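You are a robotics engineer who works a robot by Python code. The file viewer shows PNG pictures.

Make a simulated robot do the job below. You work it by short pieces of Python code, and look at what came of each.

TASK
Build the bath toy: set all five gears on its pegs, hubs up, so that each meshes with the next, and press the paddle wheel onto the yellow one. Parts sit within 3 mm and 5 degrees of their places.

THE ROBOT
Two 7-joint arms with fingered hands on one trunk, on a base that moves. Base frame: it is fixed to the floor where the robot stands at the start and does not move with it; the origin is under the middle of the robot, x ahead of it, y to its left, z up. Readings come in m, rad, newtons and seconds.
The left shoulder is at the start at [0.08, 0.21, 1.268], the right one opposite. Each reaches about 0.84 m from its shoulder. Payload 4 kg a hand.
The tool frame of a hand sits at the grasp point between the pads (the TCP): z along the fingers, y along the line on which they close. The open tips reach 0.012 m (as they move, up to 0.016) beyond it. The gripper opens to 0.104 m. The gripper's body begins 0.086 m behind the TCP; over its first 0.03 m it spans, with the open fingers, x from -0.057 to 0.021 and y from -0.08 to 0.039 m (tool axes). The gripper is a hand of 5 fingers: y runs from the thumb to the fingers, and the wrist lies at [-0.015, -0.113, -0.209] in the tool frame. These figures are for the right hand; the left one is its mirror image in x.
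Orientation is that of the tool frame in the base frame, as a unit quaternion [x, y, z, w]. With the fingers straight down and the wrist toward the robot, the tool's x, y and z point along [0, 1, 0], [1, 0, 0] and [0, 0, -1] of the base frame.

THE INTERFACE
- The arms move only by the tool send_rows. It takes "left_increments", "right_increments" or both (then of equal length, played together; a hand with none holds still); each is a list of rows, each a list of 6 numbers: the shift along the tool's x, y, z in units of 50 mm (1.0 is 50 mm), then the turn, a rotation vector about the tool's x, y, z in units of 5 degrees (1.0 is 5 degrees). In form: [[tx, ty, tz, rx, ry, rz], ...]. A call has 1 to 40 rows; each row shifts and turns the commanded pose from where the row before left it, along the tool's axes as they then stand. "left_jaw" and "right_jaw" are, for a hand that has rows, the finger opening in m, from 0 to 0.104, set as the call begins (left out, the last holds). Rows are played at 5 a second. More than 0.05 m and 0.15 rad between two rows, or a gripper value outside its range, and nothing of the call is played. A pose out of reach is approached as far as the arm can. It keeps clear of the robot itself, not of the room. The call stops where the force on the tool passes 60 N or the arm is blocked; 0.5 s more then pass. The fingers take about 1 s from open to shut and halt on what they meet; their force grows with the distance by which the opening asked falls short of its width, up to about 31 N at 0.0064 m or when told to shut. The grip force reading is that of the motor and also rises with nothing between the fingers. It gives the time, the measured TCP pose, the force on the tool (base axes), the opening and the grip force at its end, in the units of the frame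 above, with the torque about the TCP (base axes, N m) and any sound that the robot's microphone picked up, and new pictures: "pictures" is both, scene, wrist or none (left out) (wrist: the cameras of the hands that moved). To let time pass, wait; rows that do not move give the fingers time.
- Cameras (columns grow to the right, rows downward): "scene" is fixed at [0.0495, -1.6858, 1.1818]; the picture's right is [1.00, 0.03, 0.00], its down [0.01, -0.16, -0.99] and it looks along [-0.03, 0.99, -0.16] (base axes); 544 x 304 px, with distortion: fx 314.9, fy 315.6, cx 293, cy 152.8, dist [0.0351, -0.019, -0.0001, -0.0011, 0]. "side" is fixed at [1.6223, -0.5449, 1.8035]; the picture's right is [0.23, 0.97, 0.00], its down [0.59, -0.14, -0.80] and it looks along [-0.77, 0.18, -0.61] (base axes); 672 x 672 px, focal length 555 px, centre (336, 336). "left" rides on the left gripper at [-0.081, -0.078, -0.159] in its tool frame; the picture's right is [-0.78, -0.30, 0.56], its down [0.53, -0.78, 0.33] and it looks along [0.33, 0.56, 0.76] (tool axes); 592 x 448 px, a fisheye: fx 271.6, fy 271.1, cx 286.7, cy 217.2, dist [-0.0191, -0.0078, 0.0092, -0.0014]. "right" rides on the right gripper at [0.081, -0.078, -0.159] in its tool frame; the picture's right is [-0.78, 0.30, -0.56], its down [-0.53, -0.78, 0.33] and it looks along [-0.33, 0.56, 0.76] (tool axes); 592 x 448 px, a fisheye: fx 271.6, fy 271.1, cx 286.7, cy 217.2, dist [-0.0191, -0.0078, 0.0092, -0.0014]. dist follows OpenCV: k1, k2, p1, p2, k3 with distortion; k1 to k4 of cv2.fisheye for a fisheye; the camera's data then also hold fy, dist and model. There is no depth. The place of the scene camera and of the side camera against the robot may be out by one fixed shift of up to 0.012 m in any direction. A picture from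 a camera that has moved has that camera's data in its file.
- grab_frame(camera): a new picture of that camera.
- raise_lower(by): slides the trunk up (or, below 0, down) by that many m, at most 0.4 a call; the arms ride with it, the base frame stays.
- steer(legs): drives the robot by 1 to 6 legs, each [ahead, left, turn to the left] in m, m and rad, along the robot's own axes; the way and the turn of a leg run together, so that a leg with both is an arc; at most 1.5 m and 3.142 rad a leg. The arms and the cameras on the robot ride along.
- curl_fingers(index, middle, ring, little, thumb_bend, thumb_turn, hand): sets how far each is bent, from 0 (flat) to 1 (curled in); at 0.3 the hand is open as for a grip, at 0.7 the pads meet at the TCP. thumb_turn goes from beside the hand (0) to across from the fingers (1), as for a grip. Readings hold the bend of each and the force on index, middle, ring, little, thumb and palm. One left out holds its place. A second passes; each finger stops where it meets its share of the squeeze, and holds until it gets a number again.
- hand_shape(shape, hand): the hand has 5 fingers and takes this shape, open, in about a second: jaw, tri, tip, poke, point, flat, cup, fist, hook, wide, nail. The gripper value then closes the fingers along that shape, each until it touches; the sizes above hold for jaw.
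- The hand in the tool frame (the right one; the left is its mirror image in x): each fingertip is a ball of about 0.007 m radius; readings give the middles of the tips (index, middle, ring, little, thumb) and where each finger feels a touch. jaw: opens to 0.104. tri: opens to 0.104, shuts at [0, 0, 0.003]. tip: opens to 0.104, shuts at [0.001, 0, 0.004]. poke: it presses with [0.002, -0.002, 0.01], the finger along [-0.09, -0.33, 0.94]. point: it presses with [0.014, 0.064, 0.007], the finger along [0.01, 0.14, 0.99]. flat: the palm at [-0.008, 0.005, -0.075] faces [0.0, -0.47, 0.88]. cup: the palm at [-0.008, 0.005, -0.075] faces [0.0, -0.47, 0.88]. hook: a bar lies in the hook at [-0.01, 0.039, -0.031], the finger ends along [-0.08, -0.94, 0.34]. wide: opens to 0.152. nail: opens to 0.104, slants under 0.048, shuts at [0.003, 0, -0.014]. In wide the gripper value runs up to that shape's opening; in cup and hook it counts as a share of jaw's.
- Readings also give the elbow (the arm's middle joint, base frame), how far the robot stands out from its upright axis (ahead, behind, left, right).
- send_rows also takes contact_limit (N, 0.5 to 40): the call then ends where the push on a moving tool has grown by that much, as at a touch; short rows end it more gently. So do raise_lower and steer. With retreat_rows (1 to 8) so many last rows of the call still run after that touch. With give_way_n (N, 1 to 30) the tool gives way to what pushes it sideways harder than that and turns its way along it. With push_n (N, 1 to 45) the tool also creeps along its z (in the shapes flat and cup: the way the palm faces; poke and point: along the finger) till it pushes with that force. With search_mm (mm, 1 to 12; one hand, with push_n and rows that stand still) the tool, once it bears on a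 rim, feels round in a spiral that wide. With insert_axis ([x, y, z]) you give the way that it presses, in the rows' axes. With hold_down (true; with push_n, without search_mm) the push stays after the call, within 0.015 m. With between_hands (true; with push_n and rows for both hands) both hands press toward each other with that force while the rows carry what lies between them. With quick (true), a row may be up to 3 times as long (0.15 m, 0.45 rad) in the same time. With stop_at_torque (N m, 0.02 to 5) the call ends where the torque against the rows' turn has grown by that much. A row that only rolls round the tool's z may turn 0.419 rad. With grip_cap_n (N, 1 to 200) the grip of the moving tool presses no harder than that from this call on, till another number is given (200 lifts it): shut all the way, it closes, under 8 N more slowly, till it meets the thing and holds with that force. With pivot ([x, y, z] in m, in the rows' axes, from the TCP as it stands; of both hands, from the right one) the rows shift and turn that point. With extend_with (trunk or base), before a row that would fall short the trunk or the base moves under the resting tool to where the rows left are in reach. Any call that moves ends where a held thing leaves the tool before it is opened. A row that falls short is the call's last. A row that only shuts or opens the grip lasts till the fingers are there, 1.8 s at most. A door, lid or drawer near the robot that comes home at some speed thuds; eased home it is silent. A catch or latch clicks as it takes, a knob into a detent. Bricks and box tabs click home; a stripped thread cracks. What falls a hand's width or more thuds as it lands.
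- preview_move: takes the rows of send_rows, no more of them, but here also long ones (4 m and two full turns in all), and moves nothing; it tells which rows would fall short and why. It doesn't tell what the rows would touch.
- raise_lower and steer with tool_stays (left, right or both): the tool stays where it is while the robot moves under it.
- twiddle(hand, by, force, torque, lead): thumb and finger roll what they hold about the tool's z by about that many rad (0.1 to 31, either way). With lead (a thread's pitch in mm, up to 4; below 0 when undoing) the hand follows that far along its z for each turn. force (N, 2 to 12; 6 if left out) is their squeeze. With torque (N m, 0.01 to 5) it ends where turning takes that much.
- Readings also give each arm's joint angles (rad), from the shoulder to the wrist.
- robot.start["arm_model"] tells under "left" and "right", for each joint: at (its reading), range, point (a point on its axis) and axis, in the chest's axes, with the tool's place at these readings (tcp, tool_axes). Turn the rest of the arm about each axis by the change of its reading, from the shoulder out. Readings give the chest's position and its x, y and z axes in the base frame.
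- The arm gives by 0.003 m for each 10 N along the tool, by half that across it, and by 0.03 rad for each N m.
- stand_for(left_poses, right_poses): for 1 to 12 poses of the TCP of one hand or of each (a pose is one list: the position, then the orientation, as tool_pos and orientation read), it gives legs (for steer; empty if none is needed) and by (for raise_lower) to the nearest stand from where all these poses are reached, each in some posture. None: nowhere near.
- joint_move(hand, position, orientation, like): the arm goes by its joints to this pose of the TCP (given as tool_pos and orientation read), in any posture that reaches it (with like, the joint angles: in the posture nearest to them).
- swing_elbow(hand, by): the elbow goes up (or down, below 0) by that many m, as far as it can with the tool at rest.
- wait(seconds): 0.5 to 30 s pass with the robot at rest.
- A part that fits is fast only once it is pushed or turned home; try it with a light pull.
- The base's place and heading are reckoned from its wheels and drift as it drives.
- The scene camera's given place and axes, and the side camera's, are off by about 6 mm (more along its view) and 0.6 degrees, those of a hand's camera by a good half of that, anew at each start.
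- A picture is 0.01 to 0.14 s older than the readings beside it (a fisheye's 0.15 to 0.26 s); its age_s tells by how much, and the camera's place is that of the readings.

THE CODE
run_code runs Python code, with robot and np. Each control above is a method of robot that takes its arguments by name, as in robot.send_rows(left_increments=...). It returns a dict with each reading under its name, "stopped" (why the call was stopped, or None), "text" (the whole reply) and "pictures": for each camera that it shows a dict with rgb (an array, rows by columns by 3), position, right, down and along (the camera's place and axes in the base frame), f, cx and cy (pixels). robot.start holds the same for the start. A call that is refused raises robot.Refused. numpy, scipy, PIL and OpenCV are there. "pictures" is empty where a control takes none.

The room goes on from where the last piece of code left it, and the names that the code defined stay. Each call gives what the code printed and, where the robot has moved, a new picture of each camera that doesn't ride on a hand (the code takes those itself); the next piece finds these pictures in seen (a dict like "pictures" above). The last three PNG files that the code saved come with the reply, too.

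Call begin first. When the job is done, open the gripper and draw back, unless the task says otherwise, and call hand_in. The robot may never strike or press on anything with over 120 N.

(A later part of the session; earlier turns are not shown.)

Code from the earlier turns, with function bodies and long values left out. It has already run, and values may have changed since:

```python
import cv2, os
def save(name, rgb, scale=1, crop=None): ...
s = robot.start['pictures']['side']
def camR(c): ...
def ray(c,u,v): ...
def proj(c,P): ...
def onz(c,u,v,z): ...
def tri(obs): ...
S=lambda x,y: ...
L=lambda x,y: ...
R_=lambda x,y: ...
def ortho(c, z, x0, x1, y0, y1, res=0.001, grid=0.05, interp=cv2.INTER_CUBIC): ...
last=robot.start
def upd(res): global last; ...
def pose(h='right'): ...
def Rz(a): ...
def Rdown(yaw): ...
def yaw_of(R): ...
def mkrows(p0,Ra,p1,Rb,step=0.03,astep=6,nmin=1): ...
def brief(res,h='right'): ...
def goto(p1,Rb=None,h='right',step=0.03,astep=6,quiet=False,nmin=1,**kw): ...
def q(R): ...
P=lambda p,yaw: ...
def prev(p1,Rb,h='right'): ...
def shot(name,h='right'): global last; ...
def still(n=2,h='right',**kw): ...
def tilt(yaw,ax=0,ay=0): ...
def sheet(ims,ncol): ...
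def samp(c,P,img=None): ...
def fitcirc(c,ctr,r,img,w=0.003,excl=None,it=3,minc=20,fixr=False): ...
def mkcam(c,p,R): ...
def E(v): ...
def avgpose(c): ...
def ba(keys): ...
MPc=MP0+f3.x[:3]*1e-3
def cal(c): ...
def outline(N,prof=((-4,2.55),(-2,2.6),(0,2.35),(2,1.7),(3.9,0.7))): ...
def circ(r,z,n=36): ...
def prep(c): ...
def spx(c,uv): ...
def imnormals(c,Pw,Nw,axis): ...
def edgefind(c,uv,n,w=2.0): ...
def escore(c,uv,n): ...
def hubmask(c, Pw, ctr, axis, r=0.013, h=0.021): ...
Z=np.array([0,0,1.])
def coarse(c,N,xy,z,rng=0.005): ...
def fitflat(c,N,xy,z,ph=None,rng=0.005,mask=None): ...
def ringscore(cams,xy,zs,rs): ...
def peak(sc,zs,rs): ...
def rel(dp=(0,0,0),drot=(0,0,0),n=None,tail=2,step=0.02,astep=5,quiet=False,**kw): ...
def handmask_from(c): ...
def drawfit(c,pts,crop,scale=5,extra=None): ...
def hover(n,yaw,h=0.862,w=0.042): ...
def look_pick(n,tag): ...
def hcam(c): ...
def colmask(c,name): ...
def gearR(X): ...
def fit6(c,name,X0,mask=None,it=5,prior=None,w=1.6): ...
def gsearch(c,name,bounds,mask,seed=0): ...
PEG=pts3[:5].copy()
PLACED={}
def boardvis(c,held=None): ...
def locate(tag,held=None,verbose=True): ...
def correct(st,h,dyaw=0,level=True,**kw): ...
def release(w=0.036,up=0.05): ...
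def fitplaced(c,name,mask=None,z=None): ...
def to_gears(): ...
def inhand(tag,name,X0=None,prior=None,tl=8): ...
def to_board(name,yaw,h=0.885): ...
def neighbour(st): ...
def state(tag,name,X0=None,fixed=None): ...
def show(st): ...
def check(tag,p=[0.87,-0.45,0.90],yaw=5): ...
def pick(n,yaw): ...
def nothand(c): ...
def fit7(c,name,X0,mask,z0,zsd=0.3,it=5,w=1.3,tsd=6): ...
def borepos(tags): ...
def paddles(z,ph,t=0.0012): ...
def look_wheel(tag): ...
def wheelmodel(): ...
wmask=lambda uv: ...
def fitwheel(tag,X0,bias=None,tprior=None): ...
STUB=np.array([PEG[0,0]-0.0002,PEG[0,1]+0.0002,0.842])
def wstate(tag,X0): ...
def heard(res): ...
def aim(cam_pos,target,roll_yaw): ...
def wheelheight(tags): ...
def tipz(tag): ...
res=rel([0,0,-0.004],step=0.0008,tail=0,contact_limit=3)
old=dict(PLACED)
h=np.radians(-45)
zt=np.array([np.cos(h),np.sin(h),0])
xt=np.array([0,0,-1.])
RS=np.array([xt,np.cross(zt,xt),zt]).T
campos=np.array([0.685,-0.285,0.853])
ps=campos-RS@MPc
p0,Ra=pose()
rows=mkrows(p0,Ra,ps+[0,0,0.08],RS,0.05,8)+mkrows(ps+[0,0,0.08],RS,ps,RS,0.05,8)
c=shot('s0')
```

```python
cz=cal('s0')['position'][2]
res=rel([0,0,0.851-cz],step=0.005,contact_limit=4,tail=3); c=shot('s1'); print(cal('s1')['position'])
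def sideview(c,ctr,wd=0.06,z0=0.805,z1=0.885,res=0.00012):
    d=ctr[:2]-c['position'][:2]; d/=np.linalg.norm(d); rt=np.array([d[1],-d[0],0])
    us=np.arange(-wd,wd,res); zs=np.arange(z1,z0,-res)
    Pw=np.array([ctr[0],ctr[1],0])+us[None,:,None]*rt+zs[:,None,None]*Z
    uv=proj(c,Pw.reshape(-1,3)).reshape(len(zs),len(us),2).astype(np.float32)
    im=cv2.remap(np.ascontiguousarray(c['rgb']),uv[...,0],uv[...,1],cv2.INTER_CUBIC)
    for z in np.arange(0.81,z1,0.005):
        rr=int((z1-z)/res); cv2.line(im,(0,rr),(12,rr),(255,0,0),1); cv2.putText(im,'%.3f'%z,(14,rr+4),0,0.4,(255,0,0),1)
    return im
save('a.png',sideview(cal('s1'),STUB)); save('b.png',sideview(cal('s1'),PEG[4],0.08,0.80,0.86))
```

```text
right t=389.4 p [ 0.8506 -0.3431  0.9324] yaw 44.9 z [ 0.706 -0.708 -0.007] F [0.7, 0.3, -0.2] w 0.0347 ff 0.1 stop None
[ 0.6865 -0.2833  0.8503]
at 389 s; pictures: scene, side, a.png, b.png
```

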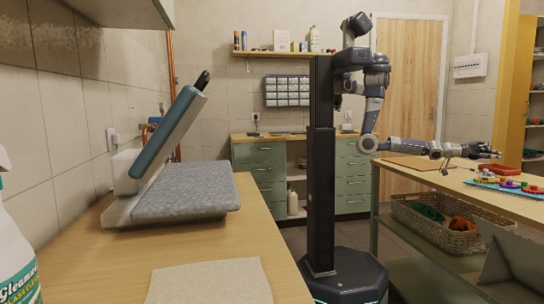

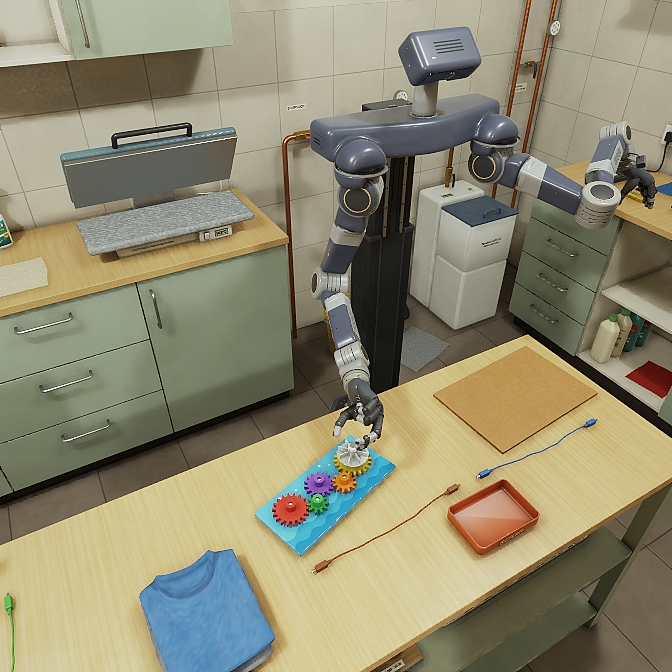

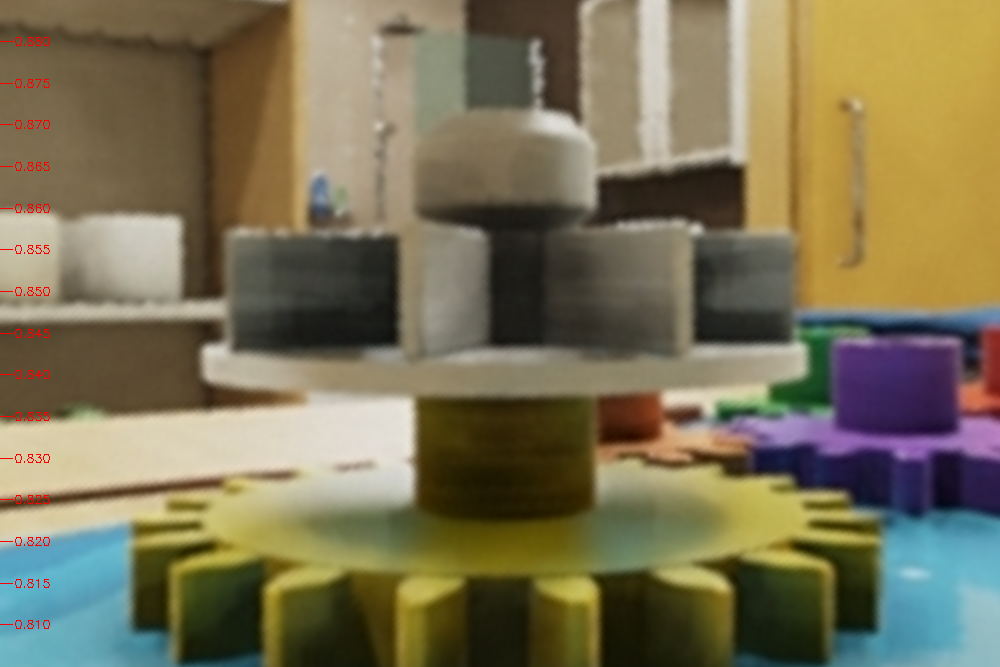

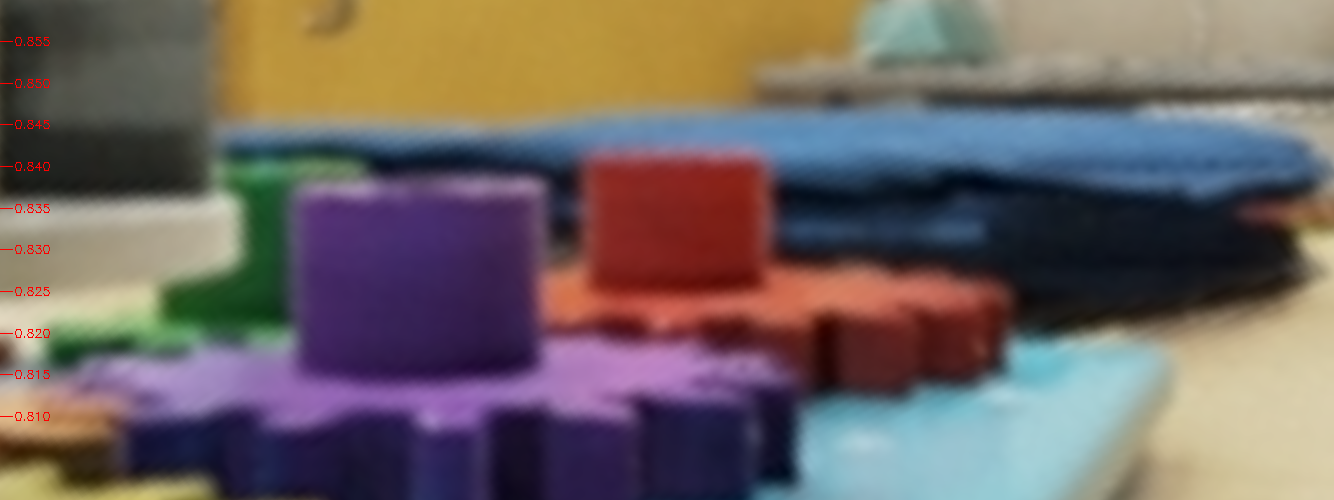

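```python
res=rel([0,0,-0.011],step=0.002,contact_limit=3,tail=3); shot('s2'); print(cal('s2')['position'])
save('a.png',sideview(cal('s2'),STUB)); save('b.png',sideview(cal('s2'),PEG[4],0.08,0.80,0.86))
rel([0,0,0.11],step=0.015)
```

```text
right t=391.4 p [ 0.8497 -0.3446  0.9227] yaw 44.9 z [ 0.706 -0.708 -0.007] F [0.3, 0.3, 0.7] w 0.0347 ff 0.1 stop None
[ 0.6863 -0.2841  0.84  ]
right t=393.5 p [ 0.8506 -0.3425  1.0332] yaw 45.0 z [ 0.707 -0.707 -0.009] F [-0.3, 0.2, -0.7] w 0.0347 ff 0.1 stop None
at 394 s; pictures: scene, side, a.png, b.png
```

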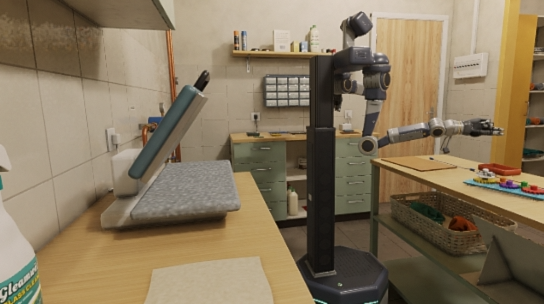

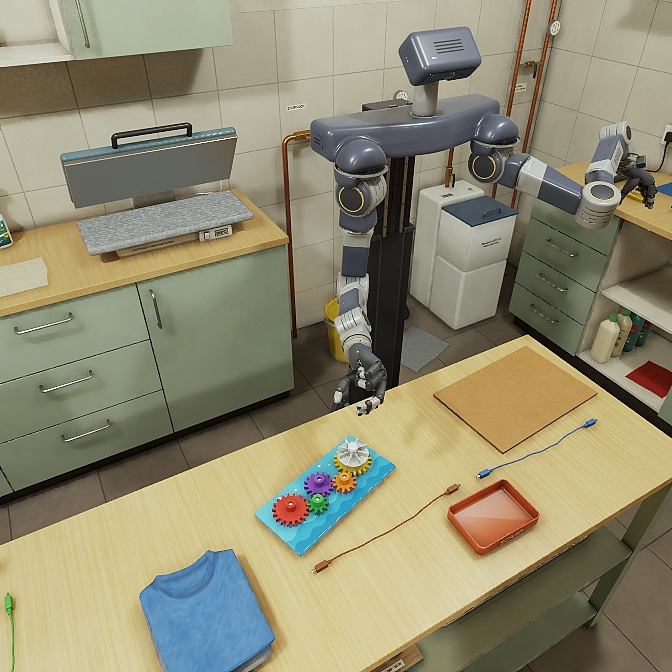

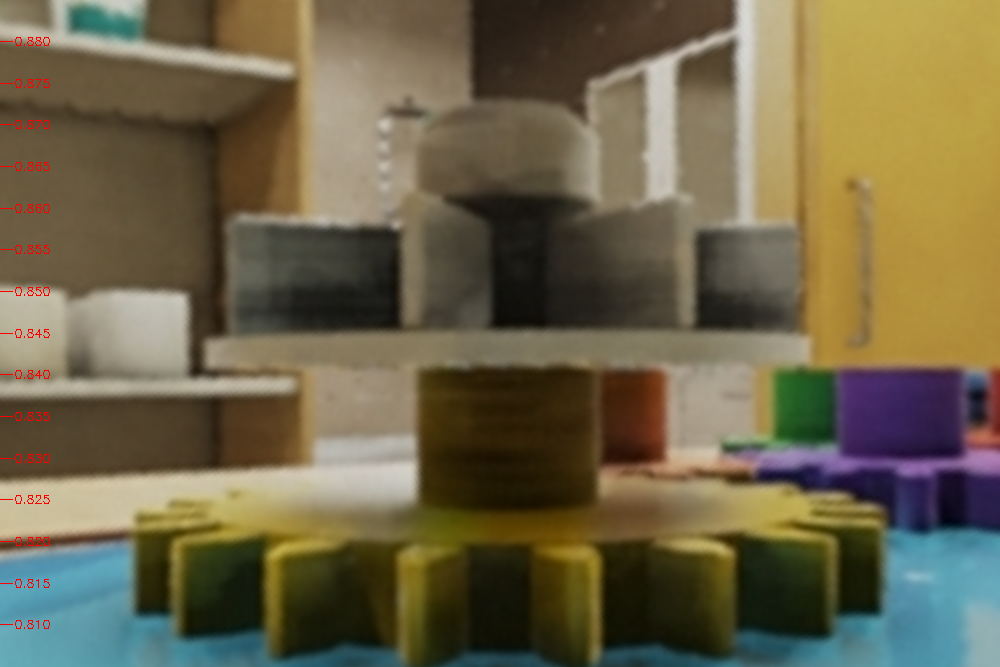

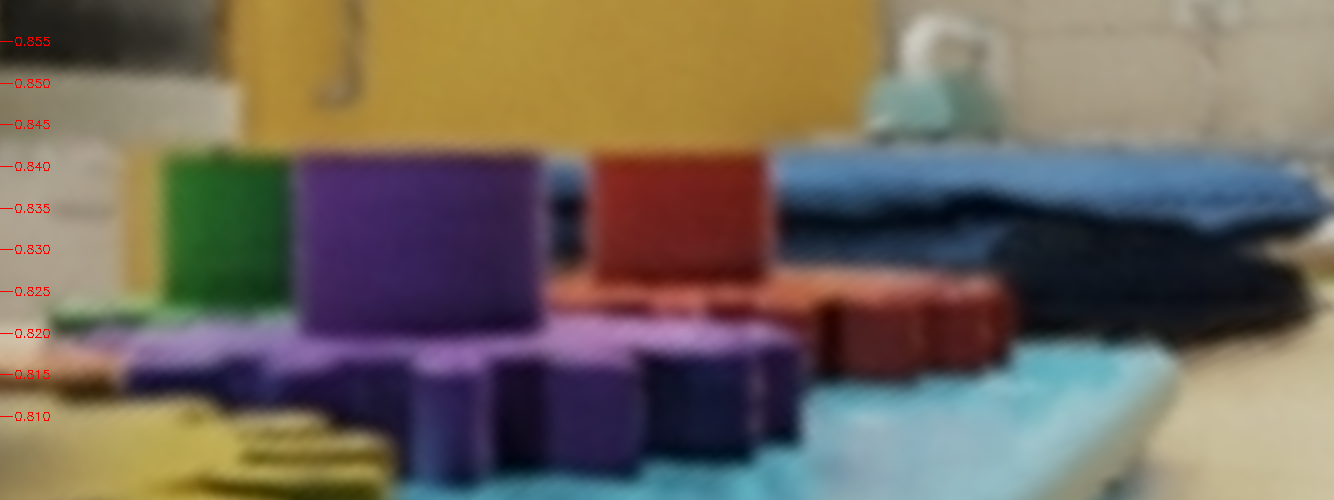

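```python
goto([0.80,-0.36,1.04],Rdown(0),astep=4)
goto([0.86,-0.46,0.95],Rdown(5),quiet=True); still(3); c=shot('final')
goto([0.76,-0.32,1.03],Rdown(5),quiet=True)
upd(robot.hand_shape(shape='jaw',hand='right'))
goto([0.70,-0.20,1.06],Rdown(10),right_jaw=0.104); still(3); brief(last)
s2=robot.grab_frame(camera='side')['pictures']['side']
save('a.png',c['rgb'],3,(20,130,340,380))
save('b.png',np.vstack([s['rgb'][330:672,0:672],s2['rgb'][330:672,0:672]]),2)
```

```text
right t=399.0 p [ 0.7984 -0.3606  1.0382] yaw -0.2 z [-0.    -0.011 -1.   ] F [-0.4, -0.4, 0.3] w 0.0347 ff 0.0 stop None
right t=406.2 p [ 0.7005 -0.1977  1.0608] yaw 9.8 z [-0.002 -0.006 -1.   ] F [0.1, 0.2, -0.3] w 0.0991 ff 0.0 stop None
right t=407.6 p [ 0.7003 -0.1977  1.061 ] yaw 9.8 z [-0.002 -0.006 -1.   ] F [0.5, 1.0, -0.5] w 0.0991 ff 0.1 stop None
at 408 s; pictures: scene, side, a.png, b.png
```

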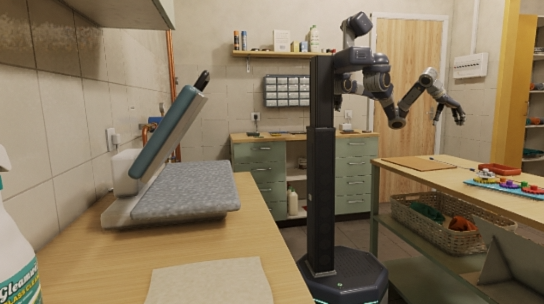

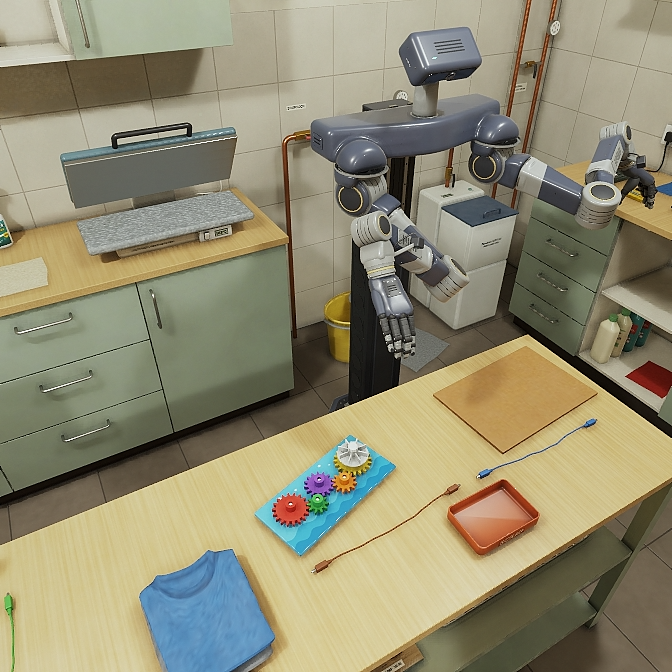

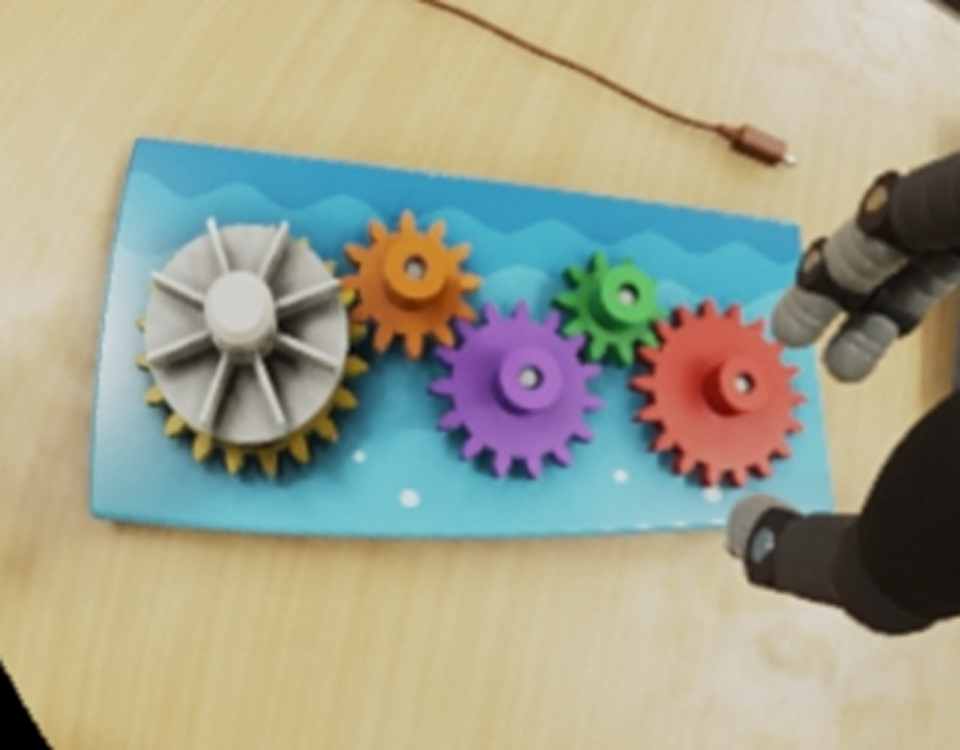

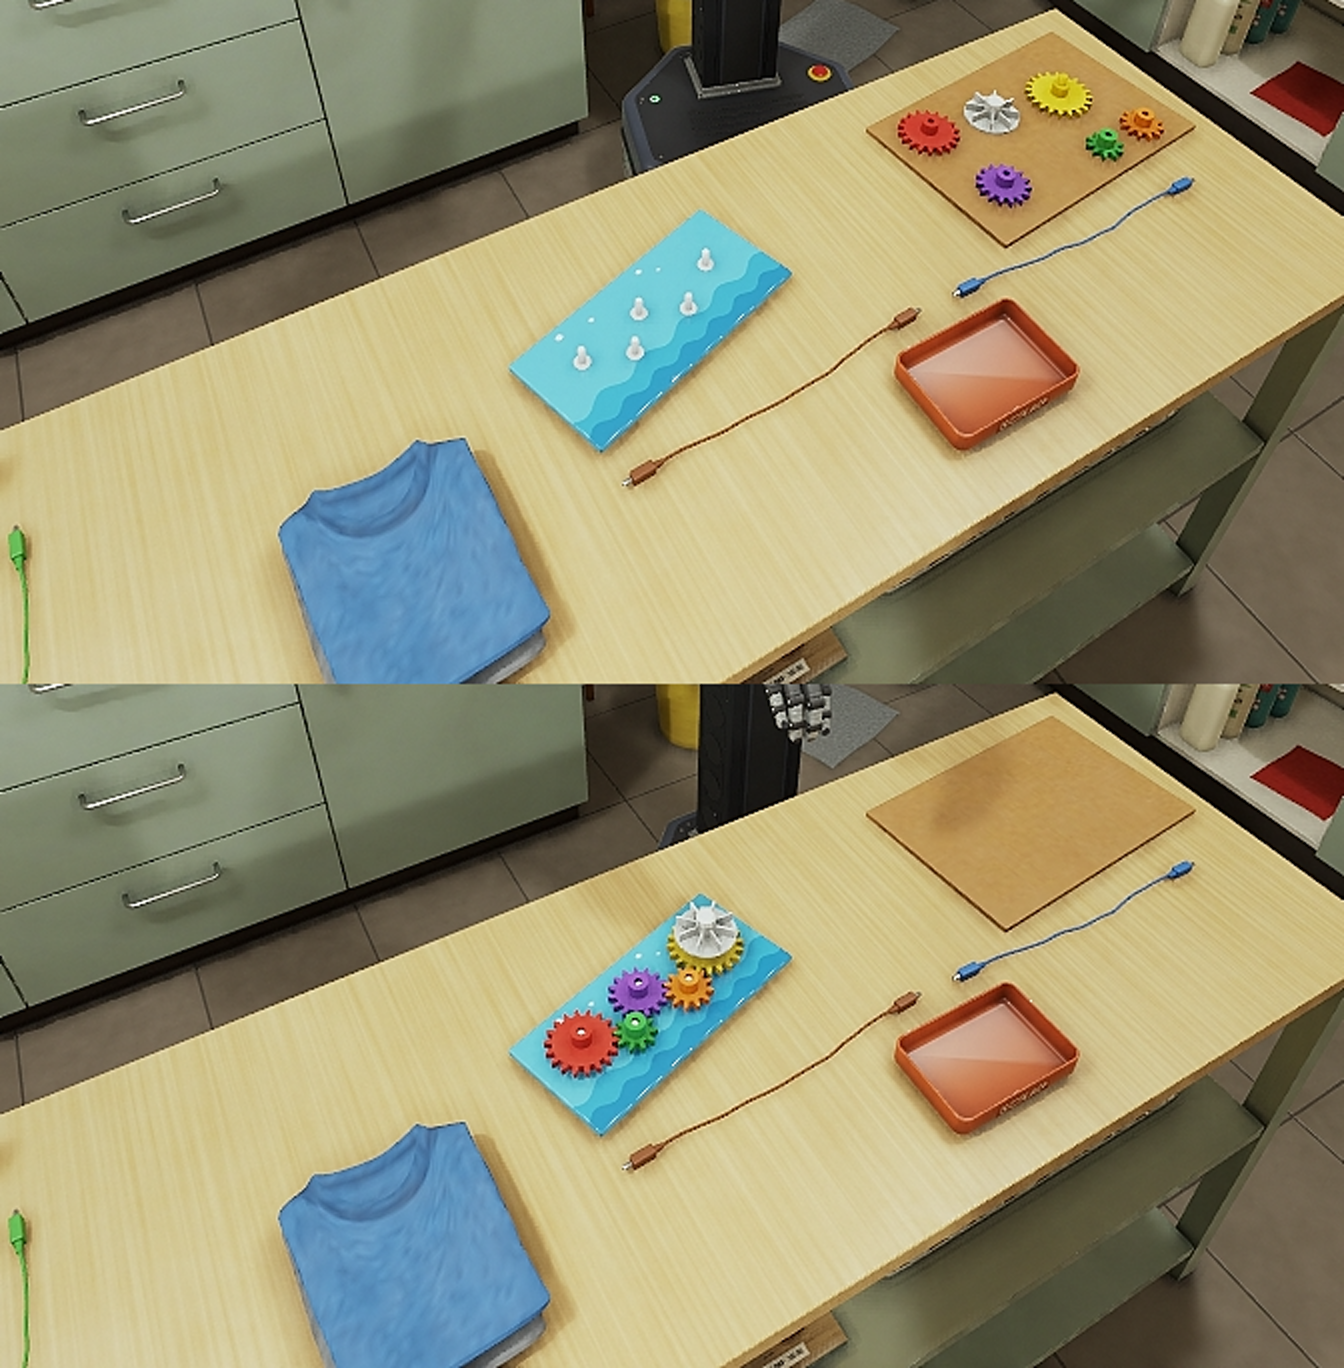

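Request:
hand_in()

```text
Handed in.
```

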